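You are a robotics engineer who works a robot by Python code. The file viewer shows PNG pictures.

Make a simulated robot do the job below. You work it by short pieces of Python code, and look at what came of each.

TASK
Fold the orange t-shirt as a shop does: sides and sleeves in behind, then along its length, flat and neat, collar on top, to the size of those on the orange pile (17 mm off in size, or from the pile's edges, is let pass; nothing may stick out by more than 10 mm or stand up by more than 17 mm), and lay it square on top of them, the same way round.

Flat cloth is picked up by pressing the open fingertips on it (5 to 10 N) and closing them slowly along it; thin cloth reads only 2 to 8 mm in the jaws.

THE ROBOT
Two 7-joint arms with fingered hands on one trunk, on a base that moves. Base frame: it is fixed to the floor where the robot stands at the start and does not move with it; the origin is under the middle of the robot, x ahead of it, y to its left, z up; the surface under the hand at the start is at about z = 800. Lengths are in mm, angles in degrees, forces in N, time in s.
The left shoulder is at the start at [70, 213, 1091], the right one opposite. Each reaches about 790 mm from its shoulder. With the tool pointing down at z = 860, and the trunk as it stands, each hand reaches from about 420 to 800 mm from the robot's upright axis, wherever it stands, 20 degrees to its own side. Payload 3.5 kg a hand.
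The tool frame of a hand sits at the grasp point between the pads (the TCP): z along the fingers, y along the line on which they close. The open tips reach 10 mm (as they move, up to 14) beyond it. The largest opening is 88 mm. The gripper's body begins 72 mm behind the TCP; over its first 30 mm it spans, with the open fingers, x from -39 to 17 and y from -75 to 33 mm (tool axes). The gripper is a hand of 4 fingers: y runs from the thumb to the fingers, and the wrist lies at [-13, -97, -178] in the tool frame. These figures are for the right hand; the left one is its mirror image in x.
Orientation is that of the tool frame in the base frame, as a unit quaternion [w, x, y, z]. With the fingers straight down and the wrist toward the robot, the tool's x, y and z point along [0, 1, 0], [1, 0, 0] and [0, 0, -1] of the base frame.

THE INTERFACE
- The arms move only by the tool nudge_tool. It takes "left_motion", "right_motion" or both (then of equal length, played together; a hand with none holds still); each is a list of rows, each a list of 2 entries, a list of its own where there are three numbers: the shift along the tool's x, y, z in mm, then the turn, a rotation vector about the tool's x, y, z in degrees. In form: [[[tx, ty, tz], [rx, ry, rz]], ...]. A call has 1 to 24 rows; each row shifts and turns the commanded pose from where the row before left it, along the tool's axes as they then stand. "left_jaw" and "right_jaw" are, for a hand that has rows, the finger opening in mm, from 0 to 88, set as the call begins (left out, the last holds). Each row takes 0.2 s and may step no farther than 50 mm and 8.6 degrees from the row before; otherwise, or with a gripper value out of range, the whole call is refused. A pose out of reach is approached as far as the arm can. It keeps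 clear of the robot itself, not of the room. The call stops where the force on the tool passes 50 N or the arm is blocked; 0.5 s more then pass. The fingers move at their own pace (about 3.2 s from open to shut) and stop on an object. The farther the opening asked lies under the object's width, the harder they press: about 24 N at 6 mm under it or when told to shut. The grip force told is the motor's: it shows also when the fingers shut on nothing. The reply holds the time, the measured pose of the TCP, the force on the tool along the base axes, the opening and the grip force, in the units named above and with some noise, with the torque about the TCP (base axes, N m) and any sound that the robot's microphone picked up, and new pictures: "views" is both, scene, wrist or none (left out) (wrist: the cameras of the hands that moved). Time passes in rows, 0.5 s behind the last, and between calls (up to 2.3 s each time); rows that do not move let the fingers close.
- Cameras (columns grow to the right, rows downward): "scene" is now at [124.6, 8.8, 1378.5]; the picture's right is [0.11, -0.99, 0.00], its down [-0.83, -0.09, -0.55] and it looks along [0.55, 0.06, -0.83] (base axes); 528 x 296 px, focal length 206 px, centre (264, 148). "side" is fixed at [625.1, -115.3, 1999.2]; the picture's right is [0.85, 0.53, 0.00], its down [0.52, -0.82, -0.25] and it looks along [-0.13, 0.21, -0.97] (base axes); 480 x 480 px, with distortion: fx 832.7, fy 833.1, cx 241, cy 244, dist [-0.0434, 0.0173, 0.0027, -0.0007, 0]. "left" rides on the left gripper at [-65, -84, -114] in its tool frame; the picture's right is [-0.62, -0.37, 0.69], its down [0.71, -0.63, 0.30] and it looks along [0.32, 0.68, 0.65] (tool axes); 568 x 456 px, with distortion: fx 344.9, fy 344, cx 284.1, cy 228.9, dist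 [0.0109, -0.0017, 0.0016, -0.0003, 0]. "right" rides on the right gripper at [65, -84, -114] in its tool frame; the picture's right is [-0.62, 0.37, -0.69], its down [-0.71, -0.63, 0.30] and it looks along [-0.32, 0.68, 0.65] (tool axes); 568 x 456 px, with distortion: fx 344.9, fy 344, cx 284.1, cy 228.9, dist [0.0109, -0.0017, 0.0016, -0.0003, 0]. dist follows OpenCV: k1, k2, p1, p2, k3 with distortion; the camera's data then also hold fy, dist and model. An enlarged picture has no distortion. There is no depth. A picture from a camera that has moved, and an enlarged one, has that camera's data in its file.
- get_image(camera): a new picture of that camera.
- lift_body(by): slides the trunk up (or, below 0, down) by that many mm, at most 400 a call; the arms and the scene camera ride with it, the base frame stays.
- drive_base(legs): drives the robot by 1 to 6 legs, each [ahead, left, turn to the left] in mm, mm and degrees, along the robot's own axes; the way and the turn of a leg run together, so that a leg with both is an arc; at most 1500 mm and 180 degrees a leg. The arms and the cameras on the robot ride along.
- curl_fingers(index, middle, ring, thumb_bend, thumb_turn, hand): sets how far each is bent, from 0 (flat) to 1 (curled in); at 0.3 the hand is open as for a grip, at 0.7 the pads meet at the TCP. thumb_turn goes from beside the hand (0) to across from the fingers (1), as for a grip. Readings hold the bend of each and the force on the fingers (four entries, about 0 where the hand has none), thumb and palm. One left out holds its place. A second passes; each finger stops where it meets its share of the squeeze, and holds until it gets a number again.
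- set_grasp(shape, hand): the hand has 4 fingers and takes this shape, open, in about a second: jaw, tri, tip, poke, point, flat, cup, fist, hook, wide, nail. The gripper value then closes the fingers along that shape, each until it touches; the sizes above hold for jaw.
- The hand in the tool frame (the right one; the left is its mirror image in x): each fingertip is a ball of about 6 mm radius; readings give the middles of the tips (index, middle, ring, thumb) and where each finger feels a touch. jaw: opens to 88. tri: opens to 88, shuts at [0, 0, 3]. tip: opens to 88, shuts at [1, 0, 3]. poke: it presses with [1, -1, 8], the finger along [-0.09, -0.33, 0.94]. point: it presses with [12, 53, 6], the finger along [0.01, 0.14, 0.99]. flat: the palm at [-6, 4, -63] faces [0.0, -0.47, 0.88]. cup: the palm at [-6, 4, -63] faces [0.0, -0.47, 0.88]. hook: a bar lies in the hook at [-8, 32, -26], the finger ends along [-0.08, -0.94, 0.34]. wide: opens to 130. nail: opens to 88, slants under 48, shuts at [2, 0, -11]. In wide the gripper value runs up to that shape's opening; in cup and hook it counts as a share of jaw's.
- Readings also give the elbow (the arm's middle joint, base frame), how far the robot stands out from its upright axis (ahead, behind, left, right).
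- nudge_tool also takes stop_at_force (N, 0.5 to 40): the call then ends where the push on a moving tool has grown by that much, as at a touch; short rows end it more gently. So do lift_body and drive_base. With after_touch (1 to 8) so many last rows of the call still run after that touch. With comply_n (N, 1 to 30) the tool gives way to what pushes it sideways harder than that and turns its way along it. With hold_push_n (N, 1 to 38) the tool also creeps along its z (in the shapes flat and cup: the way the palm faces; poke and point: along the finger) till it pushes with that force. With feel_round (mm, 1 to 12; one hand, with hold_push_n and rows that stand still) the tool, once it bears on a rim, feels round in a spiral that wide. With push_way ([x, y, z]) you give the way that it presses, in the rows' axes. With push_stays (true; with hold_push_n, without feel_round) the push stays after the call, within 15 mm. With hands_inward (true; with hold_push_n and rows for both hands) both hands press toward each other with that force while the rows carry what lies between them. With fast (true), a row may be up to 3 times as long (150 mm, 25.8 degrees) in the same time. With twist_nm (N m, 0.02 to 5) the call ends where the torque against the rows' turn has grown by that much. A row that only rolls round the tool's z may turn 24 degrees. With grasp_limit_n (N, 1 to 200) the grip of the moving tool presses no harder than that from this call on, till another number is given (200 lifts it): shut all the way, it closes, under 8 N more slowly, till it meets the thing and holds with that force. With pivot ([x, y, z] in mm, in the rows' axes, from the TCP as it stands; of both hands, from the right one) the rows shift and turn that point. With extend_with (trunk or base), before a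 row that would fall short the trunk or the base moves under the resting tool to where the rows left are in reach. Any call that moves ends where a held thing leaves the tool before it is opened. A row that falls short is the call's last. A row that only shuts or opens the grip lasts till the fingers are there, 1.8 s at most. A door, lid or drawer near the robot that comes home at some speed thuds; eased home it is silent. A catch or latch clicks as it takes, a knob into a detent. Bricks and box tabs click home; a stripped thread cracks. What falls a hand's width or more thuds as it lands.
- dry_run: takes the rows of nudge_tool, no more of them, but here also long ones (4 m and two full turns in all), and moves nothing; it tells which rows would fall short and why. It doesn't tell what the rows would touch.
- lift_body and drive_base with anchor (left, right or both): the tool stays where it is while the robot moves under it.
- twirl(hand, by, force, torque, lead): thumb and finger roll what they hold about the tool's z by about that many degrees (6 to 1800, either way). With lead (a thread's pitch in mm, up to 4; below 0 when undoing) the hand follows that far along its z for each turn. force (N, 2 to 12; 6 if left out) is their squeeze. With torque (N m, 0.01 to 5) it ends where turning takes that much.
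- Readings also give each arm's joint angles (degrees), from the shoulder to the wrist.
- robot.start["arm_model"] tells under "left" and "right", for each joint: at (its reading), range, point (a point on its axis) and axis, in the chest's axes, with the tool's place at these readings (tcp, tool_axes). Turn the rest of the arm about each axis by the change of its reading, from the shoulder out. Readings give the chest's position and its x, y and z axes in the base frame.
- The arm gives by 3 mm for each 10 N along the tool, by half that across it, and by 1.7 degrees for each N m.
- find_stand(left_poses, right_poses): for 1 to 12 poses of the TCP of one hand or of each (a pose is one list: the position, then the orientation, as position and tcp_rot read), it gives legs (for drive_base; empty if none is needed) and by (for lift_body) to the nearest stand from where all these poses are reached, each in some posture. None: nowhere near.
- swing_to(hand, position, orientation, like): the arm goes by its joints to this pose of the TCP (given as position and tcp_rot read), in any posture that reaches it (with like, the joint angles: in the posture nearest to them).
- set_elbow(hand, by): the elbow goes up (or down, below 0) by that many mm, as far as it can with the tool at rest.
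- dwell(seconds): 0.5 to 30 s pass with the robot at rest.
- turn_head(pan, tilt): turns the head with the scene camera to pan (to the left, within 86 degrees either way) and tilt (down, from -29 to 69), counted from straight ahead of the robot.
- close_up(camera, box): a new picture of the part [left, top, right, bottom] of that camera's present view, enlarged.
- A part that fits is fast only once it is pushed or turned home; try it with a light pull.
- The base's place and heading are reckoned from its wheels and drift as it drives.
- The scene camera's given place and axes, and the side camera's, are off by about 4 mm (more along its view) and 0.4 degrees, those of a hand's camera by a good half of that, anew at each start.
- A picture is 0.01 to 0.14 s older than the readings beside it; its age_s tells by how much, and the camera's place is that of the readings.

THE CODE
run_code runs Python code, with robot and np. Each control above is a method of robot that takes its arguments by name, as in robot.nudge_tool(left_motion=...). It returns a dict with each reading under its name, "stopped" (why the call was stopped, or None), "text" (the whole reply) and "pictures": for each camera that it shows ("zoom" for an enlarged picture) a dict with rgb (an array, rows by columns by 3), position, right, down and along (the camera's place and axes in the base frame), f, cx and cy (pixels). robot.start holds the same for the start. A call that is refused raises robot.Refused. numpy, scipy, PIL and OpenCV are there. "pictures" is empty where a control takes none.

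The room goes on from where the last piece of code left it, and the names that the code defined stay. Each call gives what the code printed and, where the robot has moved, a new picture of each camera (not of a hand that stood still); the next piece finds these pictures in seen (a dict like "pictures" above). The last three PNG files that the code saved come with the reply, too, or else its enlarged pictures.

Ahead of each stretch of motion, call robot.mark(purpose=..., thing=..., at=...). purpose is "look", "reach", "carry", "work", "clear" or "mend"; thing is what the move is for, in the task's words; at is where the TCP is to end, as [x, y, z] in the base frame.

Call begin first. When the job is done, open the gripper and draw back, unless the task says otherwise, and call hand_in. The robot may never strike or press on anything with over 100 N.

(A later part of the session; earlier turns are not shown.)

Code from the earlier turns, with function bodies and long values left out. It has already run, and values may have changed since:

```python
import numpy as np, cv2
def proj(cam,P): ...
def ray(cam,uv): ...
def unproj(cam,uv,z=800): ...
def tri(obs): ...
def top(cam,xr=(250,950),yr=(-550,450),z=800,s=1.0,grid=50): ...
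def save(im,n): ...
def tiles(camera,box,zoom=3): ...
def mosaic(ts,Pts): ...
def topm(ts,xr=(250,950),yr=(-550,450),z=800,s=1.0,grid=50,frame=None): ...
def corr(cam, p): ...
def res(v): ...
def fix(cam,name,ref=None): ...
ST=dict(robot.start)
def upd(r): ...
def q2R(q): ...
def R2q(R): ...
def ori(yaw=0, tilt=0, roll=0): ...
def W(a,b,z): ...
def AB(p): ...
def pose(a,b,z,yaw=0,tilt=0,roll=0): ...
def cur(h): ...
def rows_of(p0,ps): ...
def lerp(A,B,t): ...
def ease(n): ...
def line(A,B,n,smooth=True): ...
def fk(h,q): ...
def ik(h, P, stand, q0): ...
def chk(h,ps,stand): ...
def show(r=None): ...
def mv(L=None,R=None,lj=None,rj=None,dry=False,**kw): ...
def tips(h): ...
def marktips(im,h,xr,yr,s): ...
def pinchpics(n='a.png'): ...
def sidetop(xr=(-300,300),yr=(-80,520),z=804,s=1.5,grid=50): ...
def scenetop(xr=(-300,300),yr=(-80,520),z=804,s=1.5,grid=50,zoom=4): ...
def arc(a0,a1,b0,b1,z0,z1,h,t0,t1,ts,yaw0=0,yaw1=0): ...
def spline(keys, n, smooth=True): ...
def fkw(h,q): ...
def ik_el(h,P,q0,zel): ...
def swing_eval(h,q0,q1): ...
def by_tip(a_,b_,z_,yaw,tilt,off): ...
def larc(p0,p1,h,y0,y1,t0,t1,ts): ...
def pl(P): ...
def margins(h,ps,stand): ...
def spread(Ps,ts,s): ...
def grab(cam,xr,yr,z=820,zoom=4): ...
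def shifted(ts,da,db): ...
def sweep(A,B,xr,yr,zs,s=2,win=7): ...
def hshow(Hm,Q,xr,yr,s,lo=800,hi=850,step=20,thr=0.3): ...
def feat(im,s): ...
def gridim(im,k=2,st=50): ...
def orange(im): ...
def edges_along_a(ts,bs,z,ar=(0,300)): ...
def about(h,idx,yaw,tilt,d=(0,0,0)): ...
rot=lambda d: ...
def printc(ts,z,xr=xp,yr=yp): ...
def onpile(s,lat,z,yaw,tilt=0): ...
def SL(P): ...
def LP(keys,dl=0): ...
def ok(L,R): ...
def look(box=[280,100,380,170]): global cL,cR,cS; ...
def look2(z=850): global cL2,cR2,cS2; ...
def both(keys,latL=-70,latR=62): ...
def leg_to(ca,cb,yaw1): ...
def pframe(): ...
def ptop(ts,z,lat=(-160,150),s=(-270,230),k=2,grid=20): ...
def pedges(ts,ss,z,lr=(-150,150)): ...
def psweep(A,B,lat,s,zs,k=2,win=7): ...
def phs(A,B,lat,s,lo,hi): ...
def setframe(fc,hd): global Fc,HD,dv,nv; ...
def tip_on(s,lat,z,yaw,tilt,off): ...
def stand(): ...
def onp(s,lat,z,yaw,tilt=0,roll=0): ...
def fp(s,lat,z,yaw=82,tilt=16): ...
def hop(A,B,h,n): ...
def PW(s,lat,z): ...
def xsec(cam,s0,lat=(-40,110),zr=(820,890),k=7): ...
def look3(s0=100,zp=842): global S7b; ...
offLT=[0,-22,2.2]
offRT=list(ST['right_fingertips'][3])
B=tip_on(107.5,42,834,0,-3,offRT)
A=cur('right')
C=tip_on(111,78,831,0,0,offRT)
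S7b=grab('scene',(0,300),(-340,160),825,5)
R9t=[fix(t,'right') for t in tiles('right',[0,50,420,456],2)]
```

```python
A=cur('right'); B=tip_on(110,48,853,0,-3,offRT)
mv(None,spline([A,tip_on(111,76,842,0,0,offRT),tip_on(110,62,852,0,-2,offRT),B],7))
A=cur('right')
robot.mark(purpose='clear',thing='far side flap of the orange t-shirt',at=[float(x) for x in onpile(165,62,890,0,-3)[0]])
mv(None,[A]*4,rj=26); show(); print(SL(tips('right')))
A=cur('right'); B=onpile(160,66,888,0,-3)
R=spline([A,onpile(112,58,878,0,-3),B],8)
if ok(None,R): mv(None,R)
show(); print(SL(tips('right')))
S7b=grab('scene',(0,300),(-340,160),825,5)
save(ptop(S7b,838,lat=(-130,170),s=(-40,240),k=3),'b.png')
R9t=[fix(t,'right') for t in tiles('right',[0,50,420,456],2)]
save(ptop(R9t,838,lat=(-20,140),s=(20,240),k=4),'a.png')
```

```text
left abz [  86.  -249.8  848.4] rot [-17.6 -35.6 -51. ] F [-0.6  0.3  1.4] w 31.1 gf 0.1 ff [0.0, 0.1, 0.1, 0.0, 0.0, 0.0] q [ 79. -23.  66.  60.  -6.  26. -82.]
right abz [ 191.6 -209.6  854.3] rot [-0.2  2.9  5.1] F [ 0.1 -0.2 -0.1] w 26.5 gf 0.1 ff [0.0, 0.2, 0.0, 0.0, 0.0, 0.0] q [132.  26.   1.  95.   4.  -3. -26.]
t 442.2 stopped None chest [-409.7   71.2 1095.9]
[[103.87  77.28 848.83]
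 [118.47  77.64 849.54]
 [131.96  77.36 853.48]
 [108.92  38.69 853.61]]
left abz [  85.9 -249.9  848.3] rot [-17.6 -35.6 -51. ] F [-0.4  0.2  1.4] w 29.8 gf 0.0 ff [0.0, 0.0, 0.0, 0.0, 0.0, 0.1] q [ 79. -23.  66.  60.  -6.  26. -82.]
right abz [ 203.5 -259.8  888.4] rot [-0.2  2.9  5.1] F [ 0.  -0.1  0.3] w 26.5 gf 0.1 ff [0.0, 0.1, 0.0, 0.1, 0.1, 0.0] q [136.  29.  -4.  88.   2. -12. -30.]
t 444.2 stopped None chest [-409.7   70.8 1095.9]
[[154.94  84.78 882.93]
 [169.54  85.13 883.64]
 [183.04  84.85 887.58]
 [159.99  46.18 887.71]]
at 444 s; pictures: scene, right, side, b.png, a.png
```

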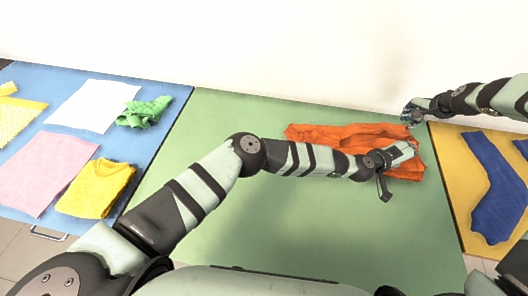

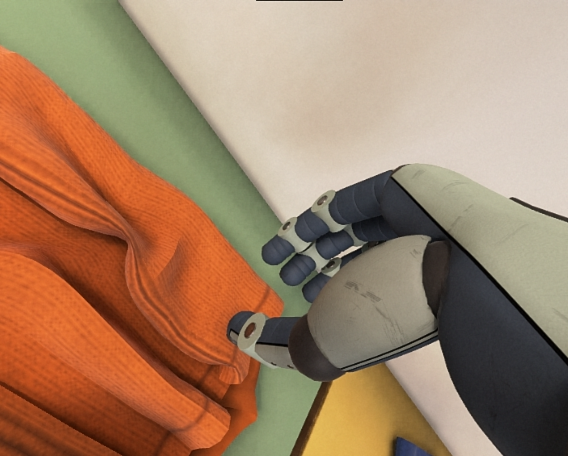

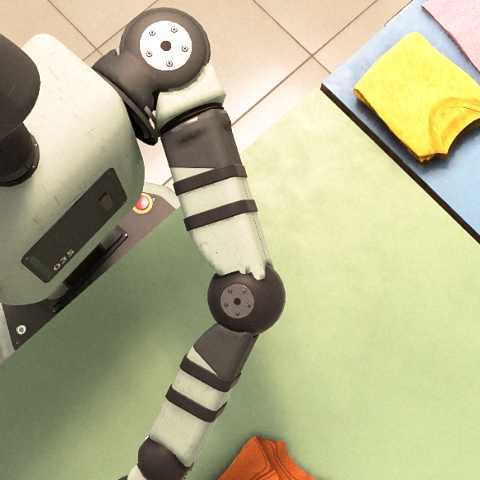

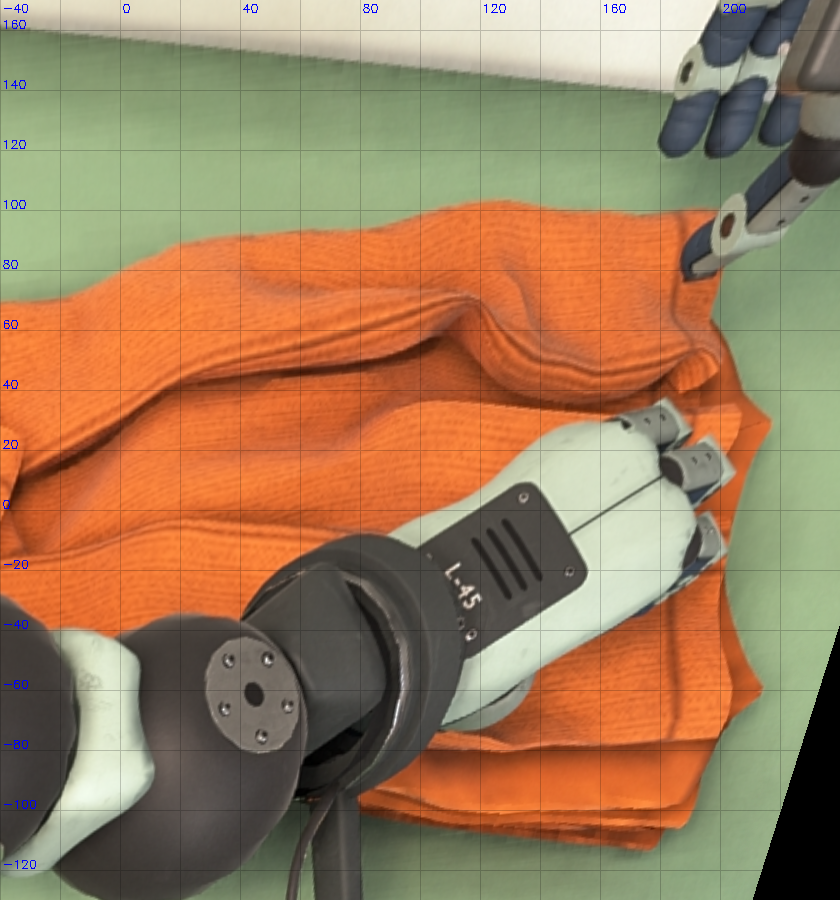

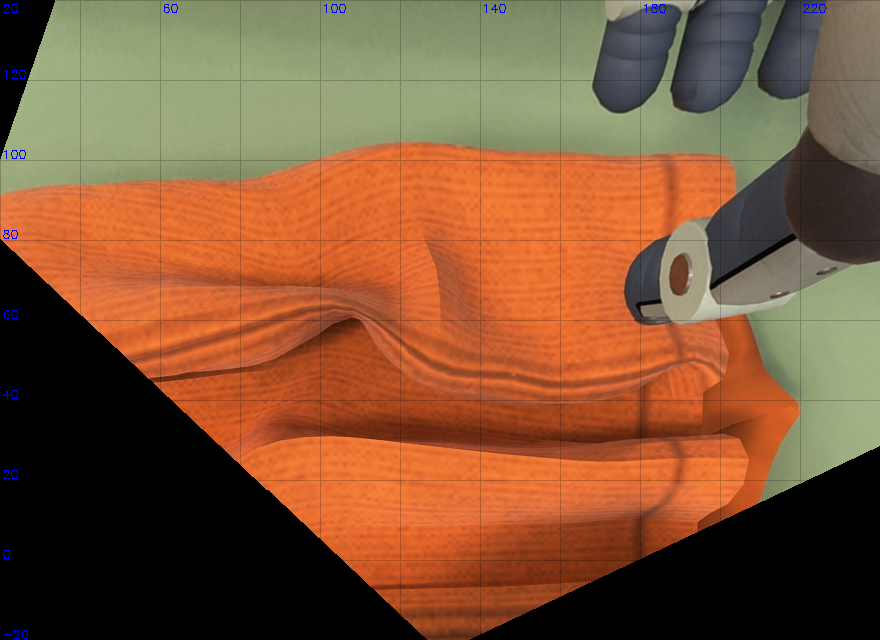

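```python
A=cur('right'); B=onpile(177,49,844.5,0,-7)
robot.mark(purpose='reach',thing='hem corner of the far flap of the orange t-shirt',at=[float(x) for x in B[0]])
R=spline([A,onpile(176,52,866,0,-7),onpile(177,50,853,0,-7),B],9)+[B]
if ok(None,R): mv(None,R)
show(); print(SL(tips('right')))
save(robot.close_up(camera='right',box=[120,200,380,440])['pictures']['zoom']['rgb'],'c.png')
save(robot.close_up(camera='scene',box=[380,112,440,150])['pictures']['zoom']['rgb'],'b.png')
```

```text
left abz [  86.  -249.7  848.4] rot [-17.6 -35.6 -51. ] F [-0.2  0.1  1.4] w 29.9 gf 0.0 ff [0.0, 0.0, 0.0, 0.0, 0.0, 0.0] q [ 79. -23.  66.  60.  -6.  26. -82.]
right abz [ 188.3 -277.7  844.1] rot [-0.2  6.8  4.7] F [ 0.3 -0.   0.8] w 26.5 gf 0.0 ff [0.1, 0.0, 0.1, 0.1, 0.1, 0.1] q [130.  31.  -4.  86.   1. -12. -31.]
t 446.6 stopped None chest [-409.7   70.9 1095.9]
[[171.59  67.69 837.37]
 [186.19  67.98 838.02]
 [199.69  67.87 841.94]
 [176.36  29.47 844.77]]
at 447 s; pictures: scene, right, side, c.png, b.png
```

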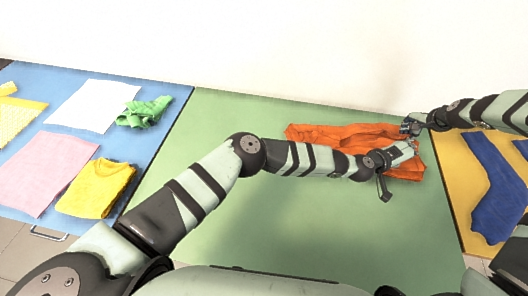

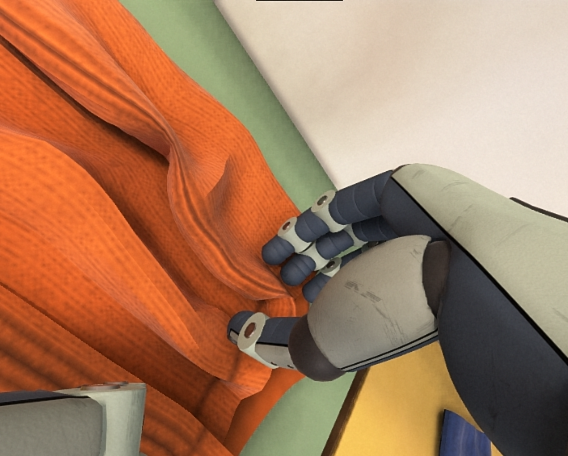

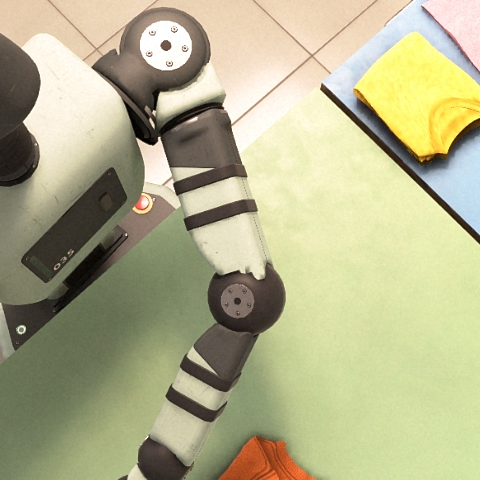

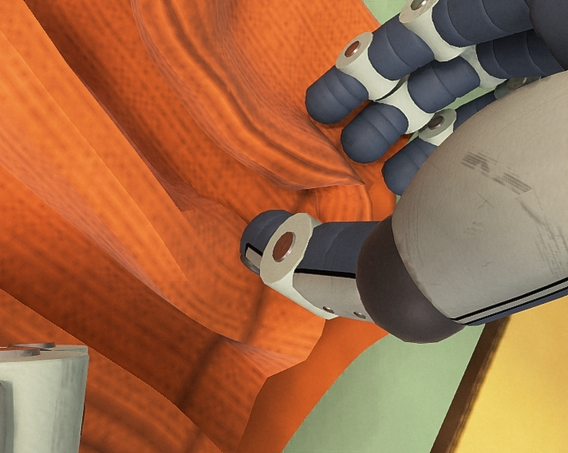

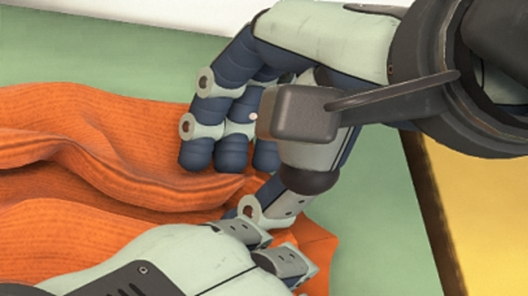

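```python
A=cur('right'); B=onpile(177,41,843.5,0,-7)
mv(None,line(A,B,5,False)+[B]*4,rj=0,grasp_limit_n=9); show(); print(SL(tips('right')))
A=cur('right'); B=onpile(177,48,860,0,-6)
mv(None,line(A,B,4)+[B]); show(); print(SL(tips('right')))
save(robot.close_up(camera='right',box=[120,200,380,440])['pictures']['zoom']['rgb'],'c.png')
save(robot.close_up(camera='scene',box=[380,112,440,150])['pictures']['zoom']['rgb'],'b.png')
```

```text
left abz [  86.  -249.7  848.4] rot [-17.6 -35.6 -51. ] F [-0.2  0.4  1.4] w 29.8 gf 0.1 ff [0.0, 0.0, 0.1, 0.0, 0.0, 0.0] q [ 79. -23.  66.  60.  -6.  26. -82.]
right abz [ 180.2 -279.1  844.1] rot [-0.1  6.8  5.2] F [0.5 0.2 0.4] w 0.0 gf 8.9 ff [0.0, 0.0, 0.1, 0.0, 0.0, 0.0] q [132.  31.  -5.  88.   1. -11. -32.]
t 448.7 stopped None chest [-409.7   71.  1095.9]
[[171.39  42.64 840.91]
 [188.19  40.19 840.06]
 [200.7   40.16 842.75]
 [178.13  32.5  841.8 ]]
left abz [  86.1 -249.8  848.4] rot [-17.6 -35.6 -51. ] F [-0.4  0.2  1.5] w 29.9 gf 0.1 ff [0.1, 0.0, 0.1, 0.0, 0.1, 0.0] q [ 79. -23.  66.  60.  -6.  26. -82.]
right abz [ 186.9 -277.9  859.4] rot [-0.6  6.4  5.2] F [ 0.2 -0.3 -0.1] w 0.0 gf 9.3 ff [0.1, 0.0, 0.0, 0.0, 0.0, 0.1] q [133.  30.  -5.  88.   1. -13. -32.]
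t 450.3 stopped None chest [-409.7   70.9 1095.9]
[[168.64  49.21 855.99]
 [187.15  46.46 855.9 ]
 [200.04  46.97 858.23]
 [177.47  39.3  857.05]]
at 450 s; pictures: scene, right, side, c.png, b.png
```

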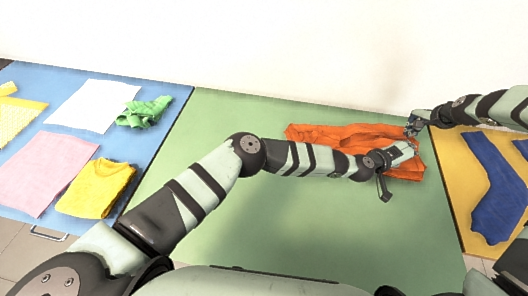

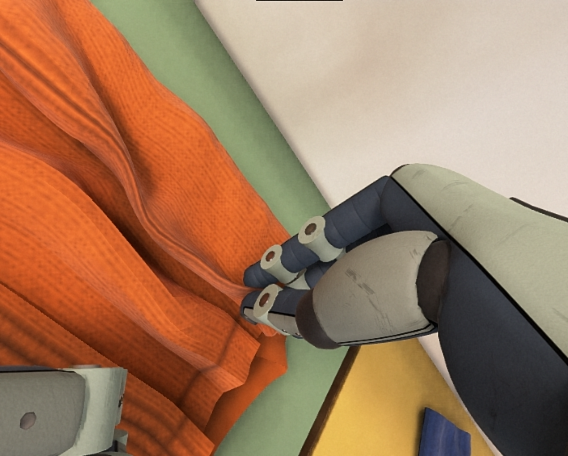

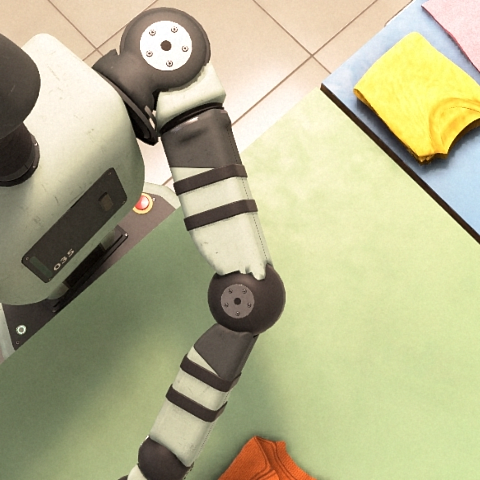

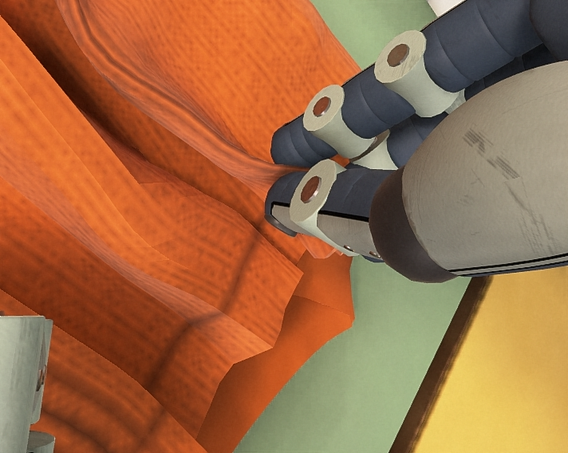

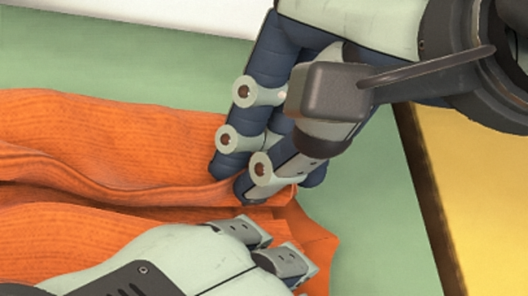

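```python
A=cur('right'); B=onpile(178,47,836,0,-3); C=onpile(180,69,833.5,0,0)
robot.mark(purpose='mend',thing='ruck in the hem of the orange t-shirt',at=[float(x) for x in C[0]])
mv(None,line(A,B,6)+[B]*2); show(); print(ST.get('right_mean force'))
mv(None,line(B,C,7,False)+[C]*2); show(); print(SL(tips('right')))
S7b=grab('scene',(0,300),(-340,160),825,5)
save(ptop(S7b,836,lat=(-130,170),s=(-40,240),k=3),'b.png')
```

```text
left abz [  85.9 -249.7  848.5] rot [-17.6 -35.6 -51. ] F [-0.2  0.1  1.6] w 28.1 gf 0.0 ff [0.0, 0.1, 0.1, 0.1, 0.0, 0.0] q [ 79. -23.  66.  60.  -6.  26. -82.]
right abz [ 186. -279.  837.] rot [0.2 2.9 4.9] F [ 0.2 -0.   2.1] w 0.0 gf 9.0 ff [0.1, 0.0, 0.0, 0.0, 0.1, 0.0] q [131.  33.  -5.  89.  -2.  -6. -33.]
t 452.4 stopped None chest [-410.1   71.  1095.9]
[0.25, -0.14, 2.08]
left abz [  85.7 -249.7  848.6] rot [-17.7 -35.5 -51. ] F [-0.3  0.   1.4] w 28.4 gf 0.0 ff [0.0, 0.1, 0.1, 0.0, 0.0, 0.0] q [ 79. -23.  66.  59.  -6.  26. -82.]
right abz [ 207.6 -279.6  834.2] rot [-0.2  0.1  4.8] F [-1.7  0.2  3.3] w 0.0 gf 9.3 ff [0.0, 0.0, 0.0, 0.0, 0.0, 0.0] q [127.  33.  -3.  85.  -3.  -5. -33.]
t 454.4 stopped None chest [-410.5   71.2 1095.6]
[[172.18  70.05 830.97]
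 [190.67  67.18 830.53]
 [203.57  67.33 832.87]
 [180.94  60.02 830.92]]
at 455 s; pictures: scene, right, side, b.png
```

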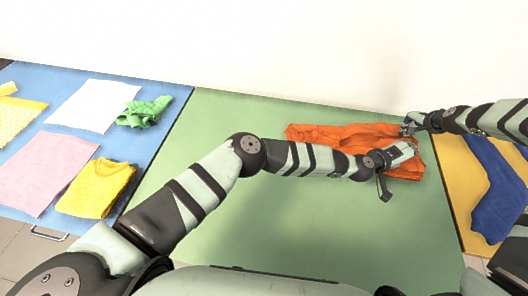

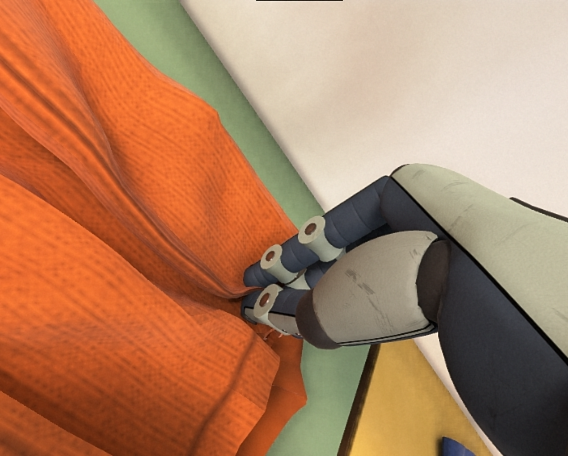

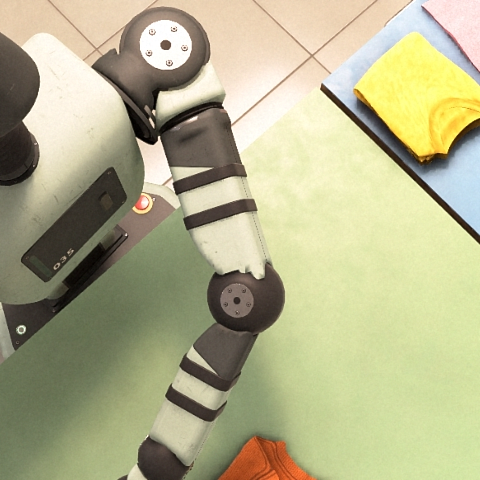

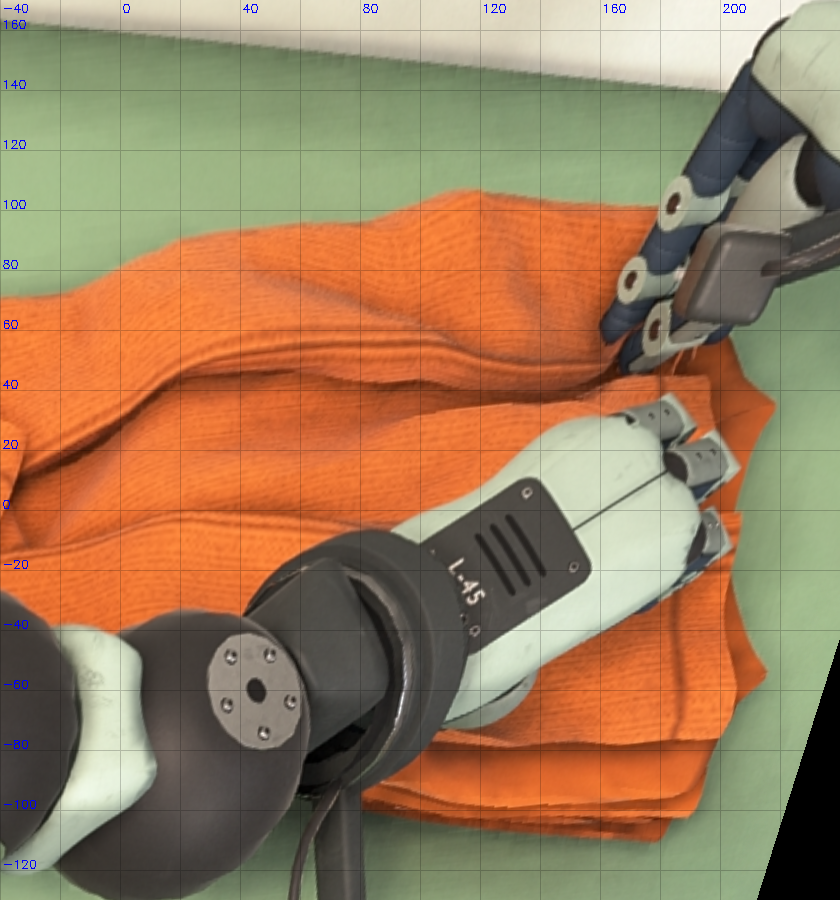

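```python
save(robot.close_up(camera='right',box=[120,250,360,456])['pictures']['zoom']['rgb'],'a.png')
save(robot.close_up(camera='scene',box=[385,115,435,145])['pictures']['zoom']['rgb'],'b.png')
R9t=[fix(t,'right') for t in tiles('right',[0,50,420,456],2)]
save(ptop(R9t,834,lat=(-20,140),s=(60,240),k=4),'c.png')
print(SL(np.array(R9t[0]['position'])))
```

```text
[116.74 -13.31 943.71]
at 459 s; pictures: a.png, b.png, c.png
```

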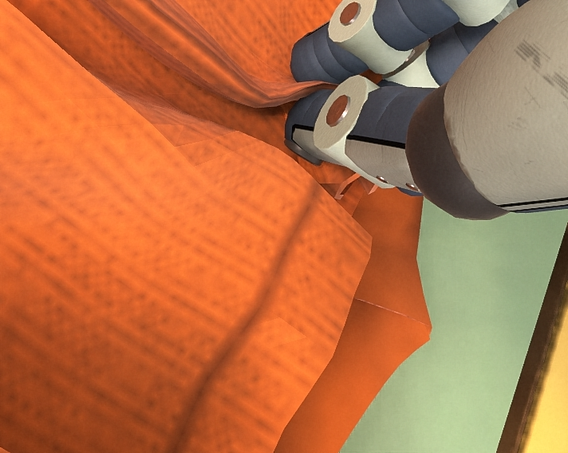

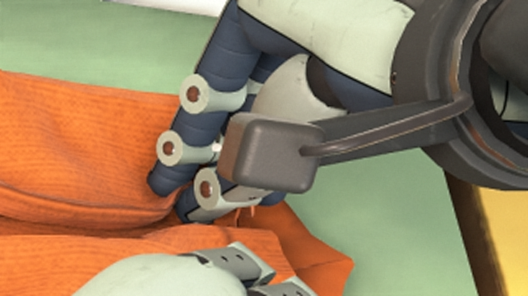

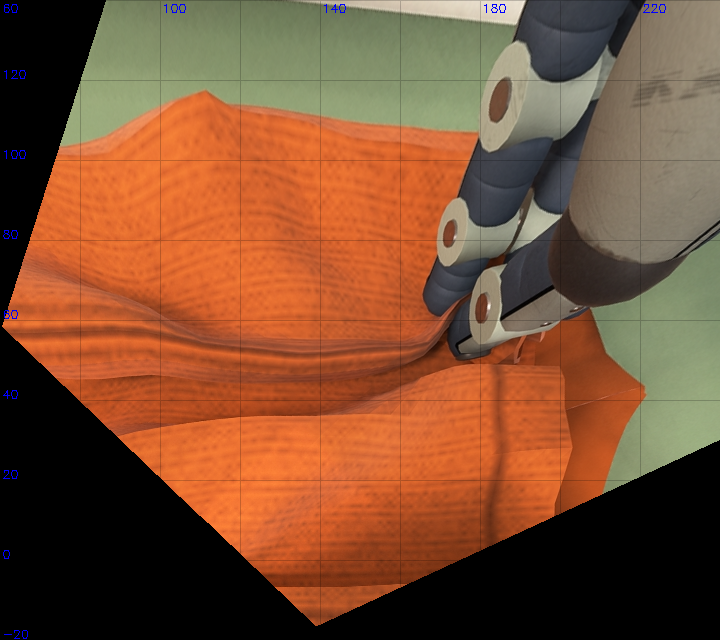

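```python
A=cur('right'); B=onpile(181,78,836,0,0); C=onpile(178,88,875,0,0)
mv(None,line(A,B,4,False)+spline([B,onpile(181,81,850,0,0),C],6)+[C]); show(); print(SL(tips('right')))
S7b=grab('scene',(0,300),(-340,160),825,5)
save(ptop(S7b,836,lat=(-130,170),s=(-40,240),k=3),'b.png')
R9t=[fix(t,'right') for t in tiles('right',[0,50,420,456],2)]
save(ptop(R9t,834,lat=(-20,140),s=(60,240),k=4),'c.png')
```

```text
left abz [  86.1 -249.7  848.5] rot [-17.6 -35.6 -51. ] F [-0.1  0.2  1.2] w 30.1 gf 0.0 ff [0.1, 0.0, 0.0, 0.0, 0.1, 0.1] q [ 79. -23.  66.  60.  -6.  26. -82.]
right abz [ 227.5 -276.1  873.8] rot [-0.1 -0.2  4.8] F [-0.   0.1 -0.2] w 0.0 gf 9.2 ff [0.0, 0.1, 0.1, 0.0, 0.0, 0.0] q [130.  31.  -3.  82.  -1. -11. -31.]
t 463.6 stopped None chest [-409.7   70.8 1095.8]
[[170.38  90.26 870.58]
 [188.87  87.39 870.12]
 [201.77  87.53 872.46]
 [179.14  80.23 870.48]]
at 464 s; pictures: scene, right, side, b.png, c.png
```

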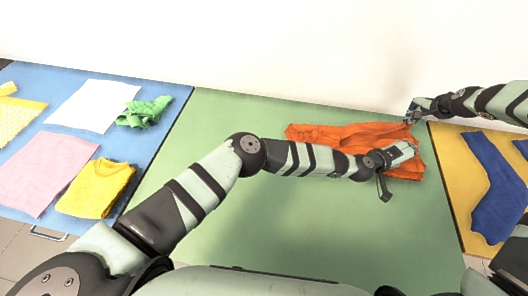

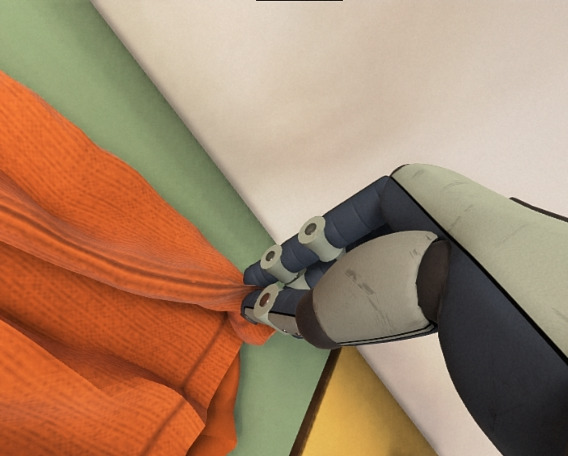

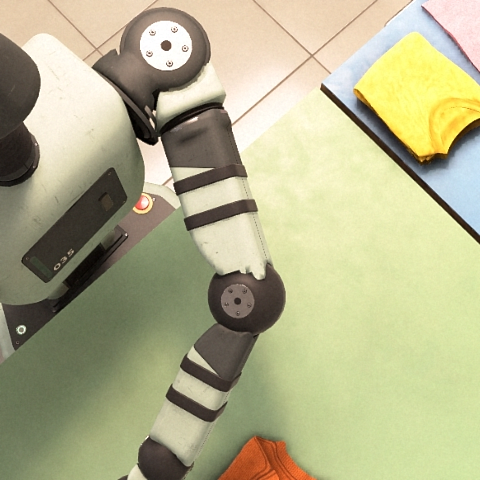

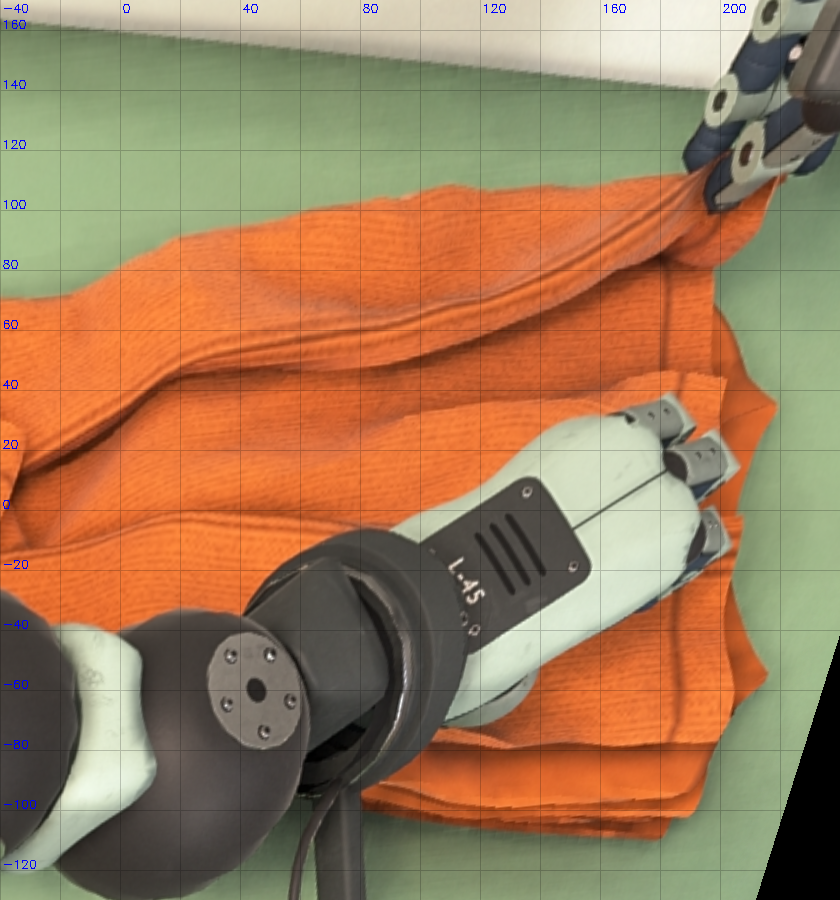

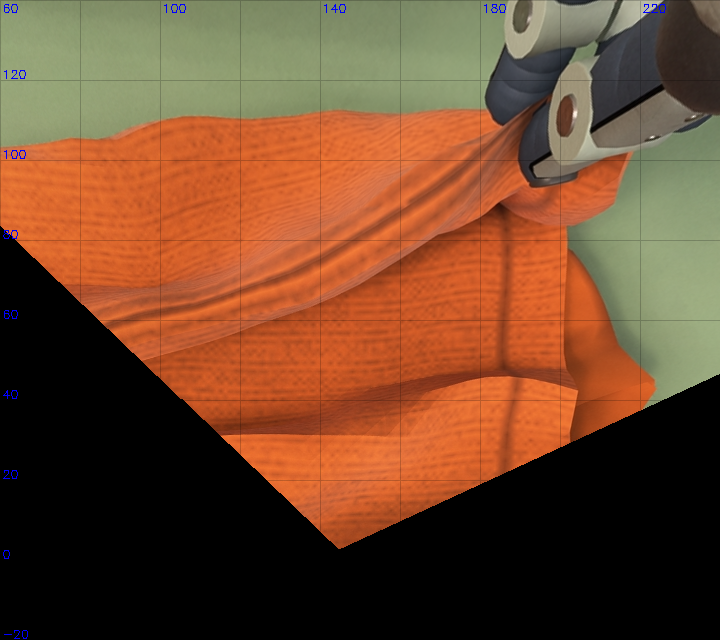

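```python
A=cur('right'); B=onpile(183,60,848,0,-9)
robot.mark(purpose='work',thing='far side flap of the orange t-shirt',at=[float(x) for x in B[0]])
R=spline([A,onpile(183,72,866,0,-5),B],8)
if ok(None,R): mv(None,R)
A=cur('right')
mv(None,[A]*4,rj=30,grasp_limit_n=200)
A=cur('right'); B=onpile(140,58,872,0,-12)
R=spline([A,onpile(181,60,866,0,-10),B],7)
if ok(None,R): mv(None,R,rj=44)
show(); print(SL(tips('right')))
S7b=grab('scene',(0,300),(-340,160),825,5)
save(ptop(S7b,838,lat=(-130,170),s=(-40,240),k=3),'b.png')
R9t=[fix(t,'right') for t in tiles('right',[0,50,420,456],2)]
save(ptop(R9t,838,lat=(-20,140),s=(20,240),k=4),'c.png')
```

```text
left abz [  86.  -249.7  848.4] rot [-17.6 -35.6 -51. ] F [-0.1  0.2  1.3] w 30.9 gf 0.1 ff [0.1, 0.0, 0.0, 0.1, 0.0, 0.0] q [ 79. -23.  66.  60.  -6.  26. -82.]
right abz [ 193.9 -240.   871.6] rot [-0.5 12.1  5.1] F [ 0.5 -0.1  0.3] w 42.8 gf 0.0 ff [0.0, 0.0, 0.0, 0.0, 0.0, 0.0] q [132.  24.  -2.  84.   5. -21. -26.]
t 469.8 stopped None chest [-409.6   71.1 1095.8]
[[134.45  84.72 861.39]
 [148.85  85.42 862.58]
 [162.95  85.55 865.92]
 [139.66  30.5  876.02]]
at 470 s; pictures: scene, right, side, b.png, c.png
```

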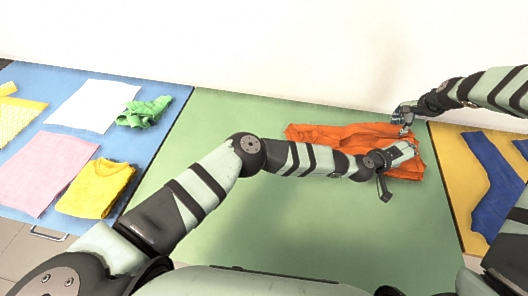

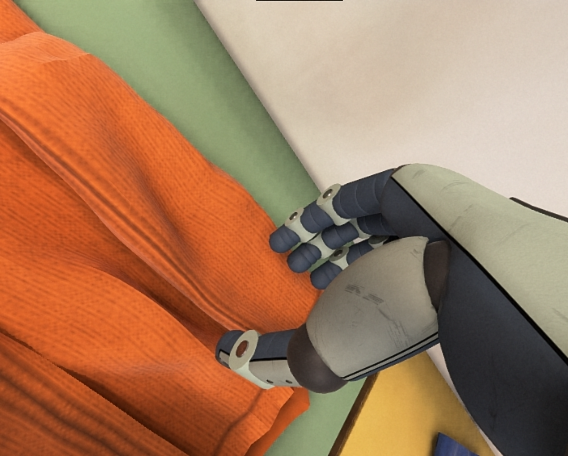

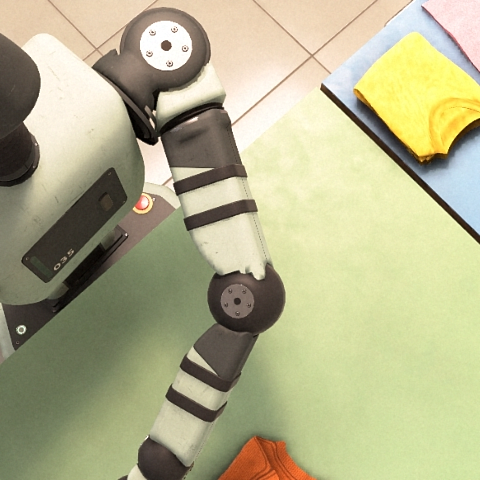

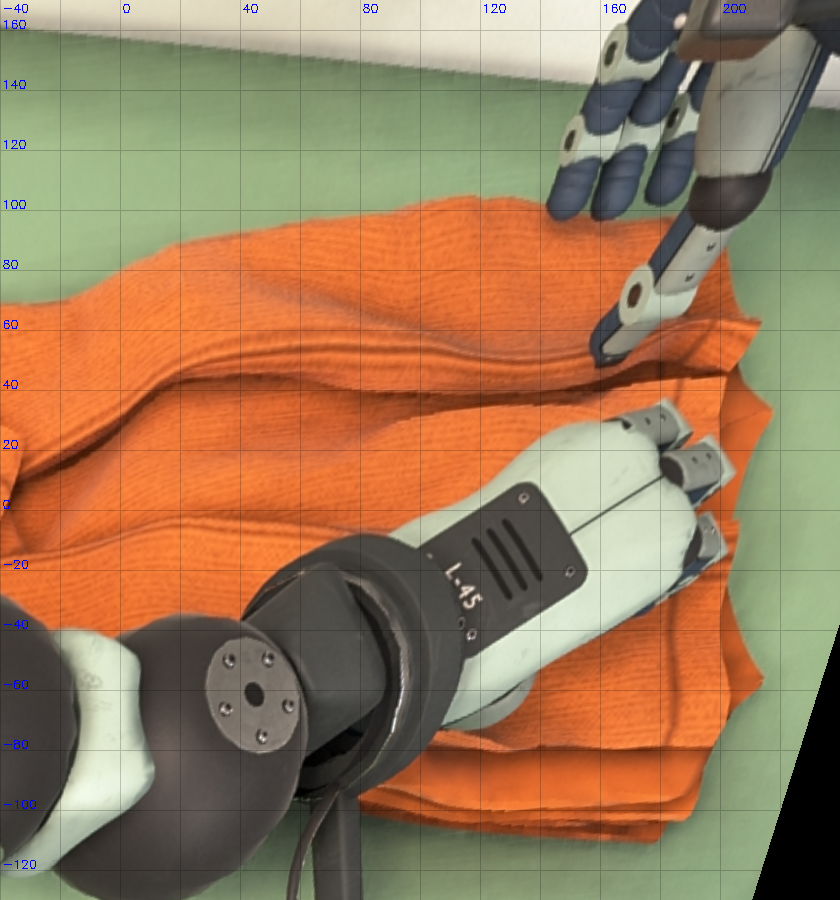

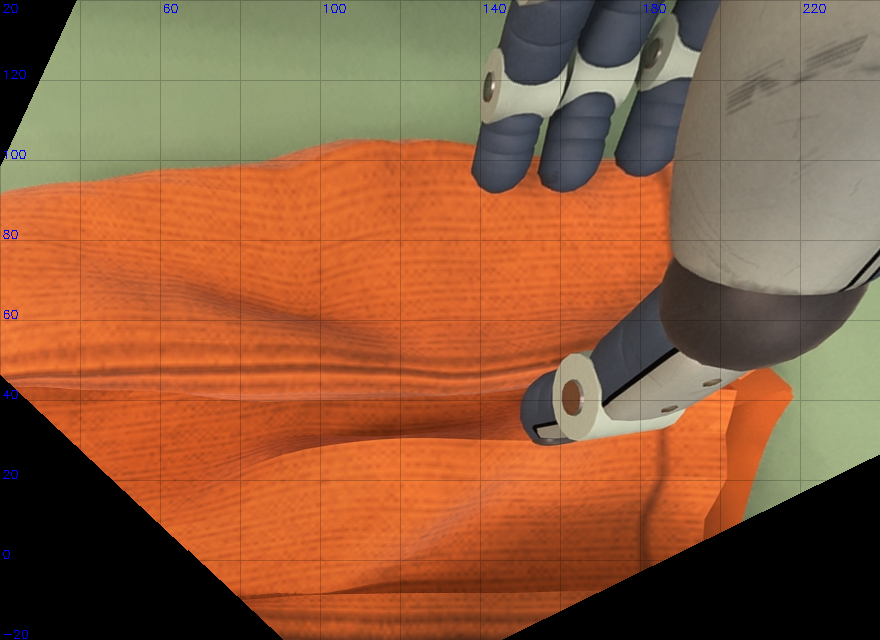

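```python
A=cur('left'); LB=onpile(-235,-70,890,-80,14)
L=spline([A,tip_on(124,-59,862,-58,37,offLT),onpile(20,-68,908,-63,31),onpile(-140,-70,908,-74,20),LB],16)
offRF=[-9,29.5,3]
Ar=cur('right'); Br=tip_on(128,70,856,0,-20,offRF)
R=[Ar]*7+line(Ar,Br,9)
robot.mark(purpose='work',thing='far side flap of the orange t-shirt',at=[float(x) for x in tip_on(128,42,834,0,-20,offRF)[0]])
if ok(L,R):
    mv(L,R)
    C=tip_on(128,69,833.5,0,-20,offRF)
    mv(None,line(cur('right'),C,5)+[C]*3); show(); print(SL(tips('right')),ST.get('right_mean force'))
    look3(120,838)
```

```text
left abz [ 33.7 122.  890.3] rot [ -9.3 -12.  -74.7] F [-0.4  0.5  1.1] w 30.8 gf 0.1 ff [0.0, 0.0, 0.0, 0.1, 0.0, 0.0] q [107.  41.  64. 112.  20. -12. -92.]
right abz [ 176.3 -221.3  846.3] rot [-1.1 20.   5. ] F [1.  0.1 2. ] w 43.7 gf 0.0 ff [0.1, 0.1, 0.0, 0.0, 0.0, 0.0] q [127.  21.   0.  82.   8. -27. -24.]
t 476.9 stopped None chest [-410.    72.9 1095.5]
[[114.76  66.53 833.09]
 [128.76  68.01 833.67]
 [142.85  68.59 837.01]
 [119.44  15.46 854.47]] [0.95, -0.21, 1.84]
at 478 s; pictures: scene, right, left, side, a.png, b.png
```

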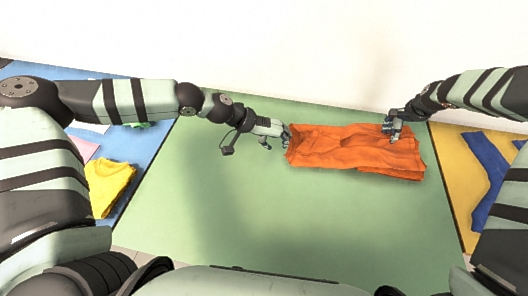

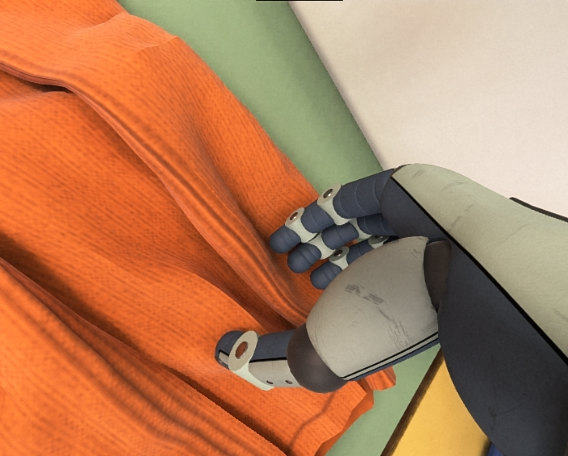

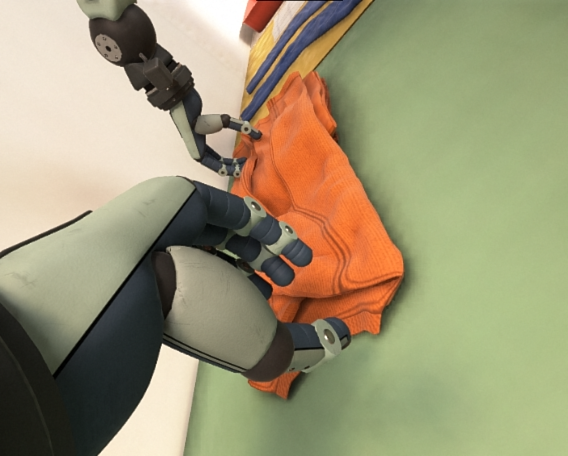

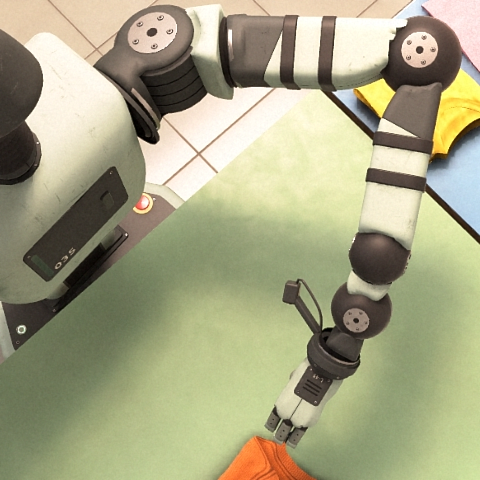

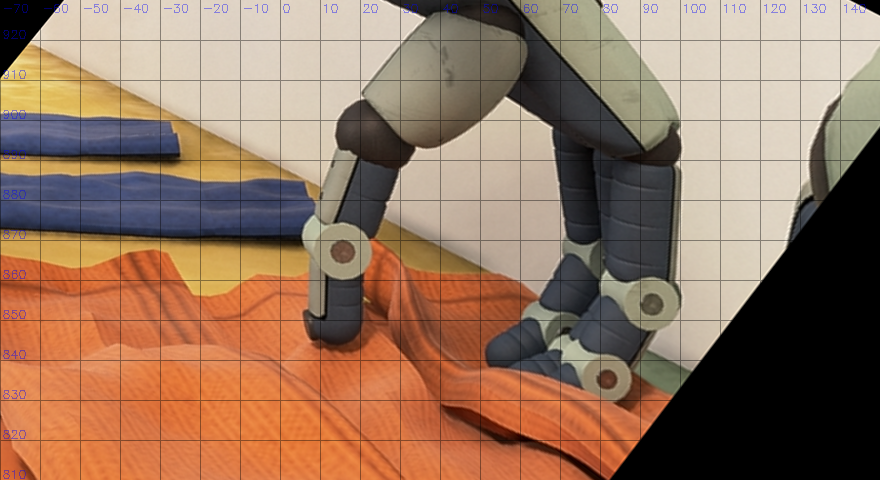

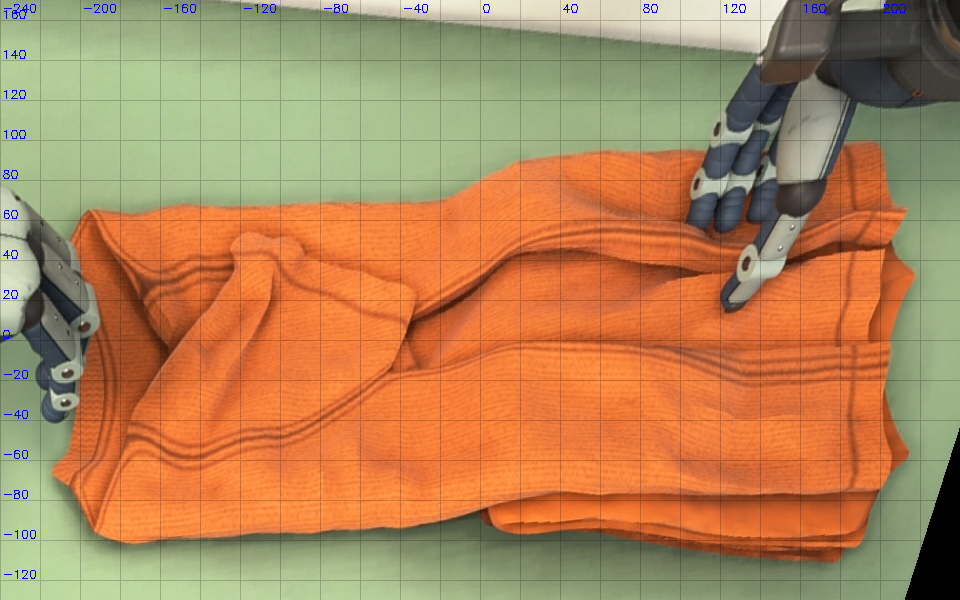

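```python
A=cur('right'); C=tip_on(128,49,835,0,-20,offRF)
mv(None,line(A,C,7,False)+[C]*2); show(); print(SL(tips('right')),ST.get('right_mean force'))
look3(120,838)
```

```text
left abz [ 33.8 122.  890.2] rot [ -9.3 -12.  -74.7] F [-0.4  0.2  1. ] w 30.8 gf 0.0 ff [0.0, 0.0, 0.0, 0.0, 0.0, 0.1] q [107.  41.  64. 112.  20. -12. -92.]
right abz [ 156.1 -222.6  847.2] rot [-1.1 20.   5. ] F [1.9 0.1 1.9] w 44.2 gf 0.1 ff [0.0, 0.0, 0.1, 0.0, 0.0, 0.0] q [131.  22.  -1.  88.   8. -24. -24.]
t 481.9 stopped None chest [-409.9   72.8 1095.5]
[[113.64  47.66 834.33]
 [128.34  47.74 834.57]
 [142.43  48.31 837.91]
 [119.02  -4.81 855.37]] [1.69, -0.42, 1.86]
at 482 s; pictures: scene, right, side, a.png, b.png
```

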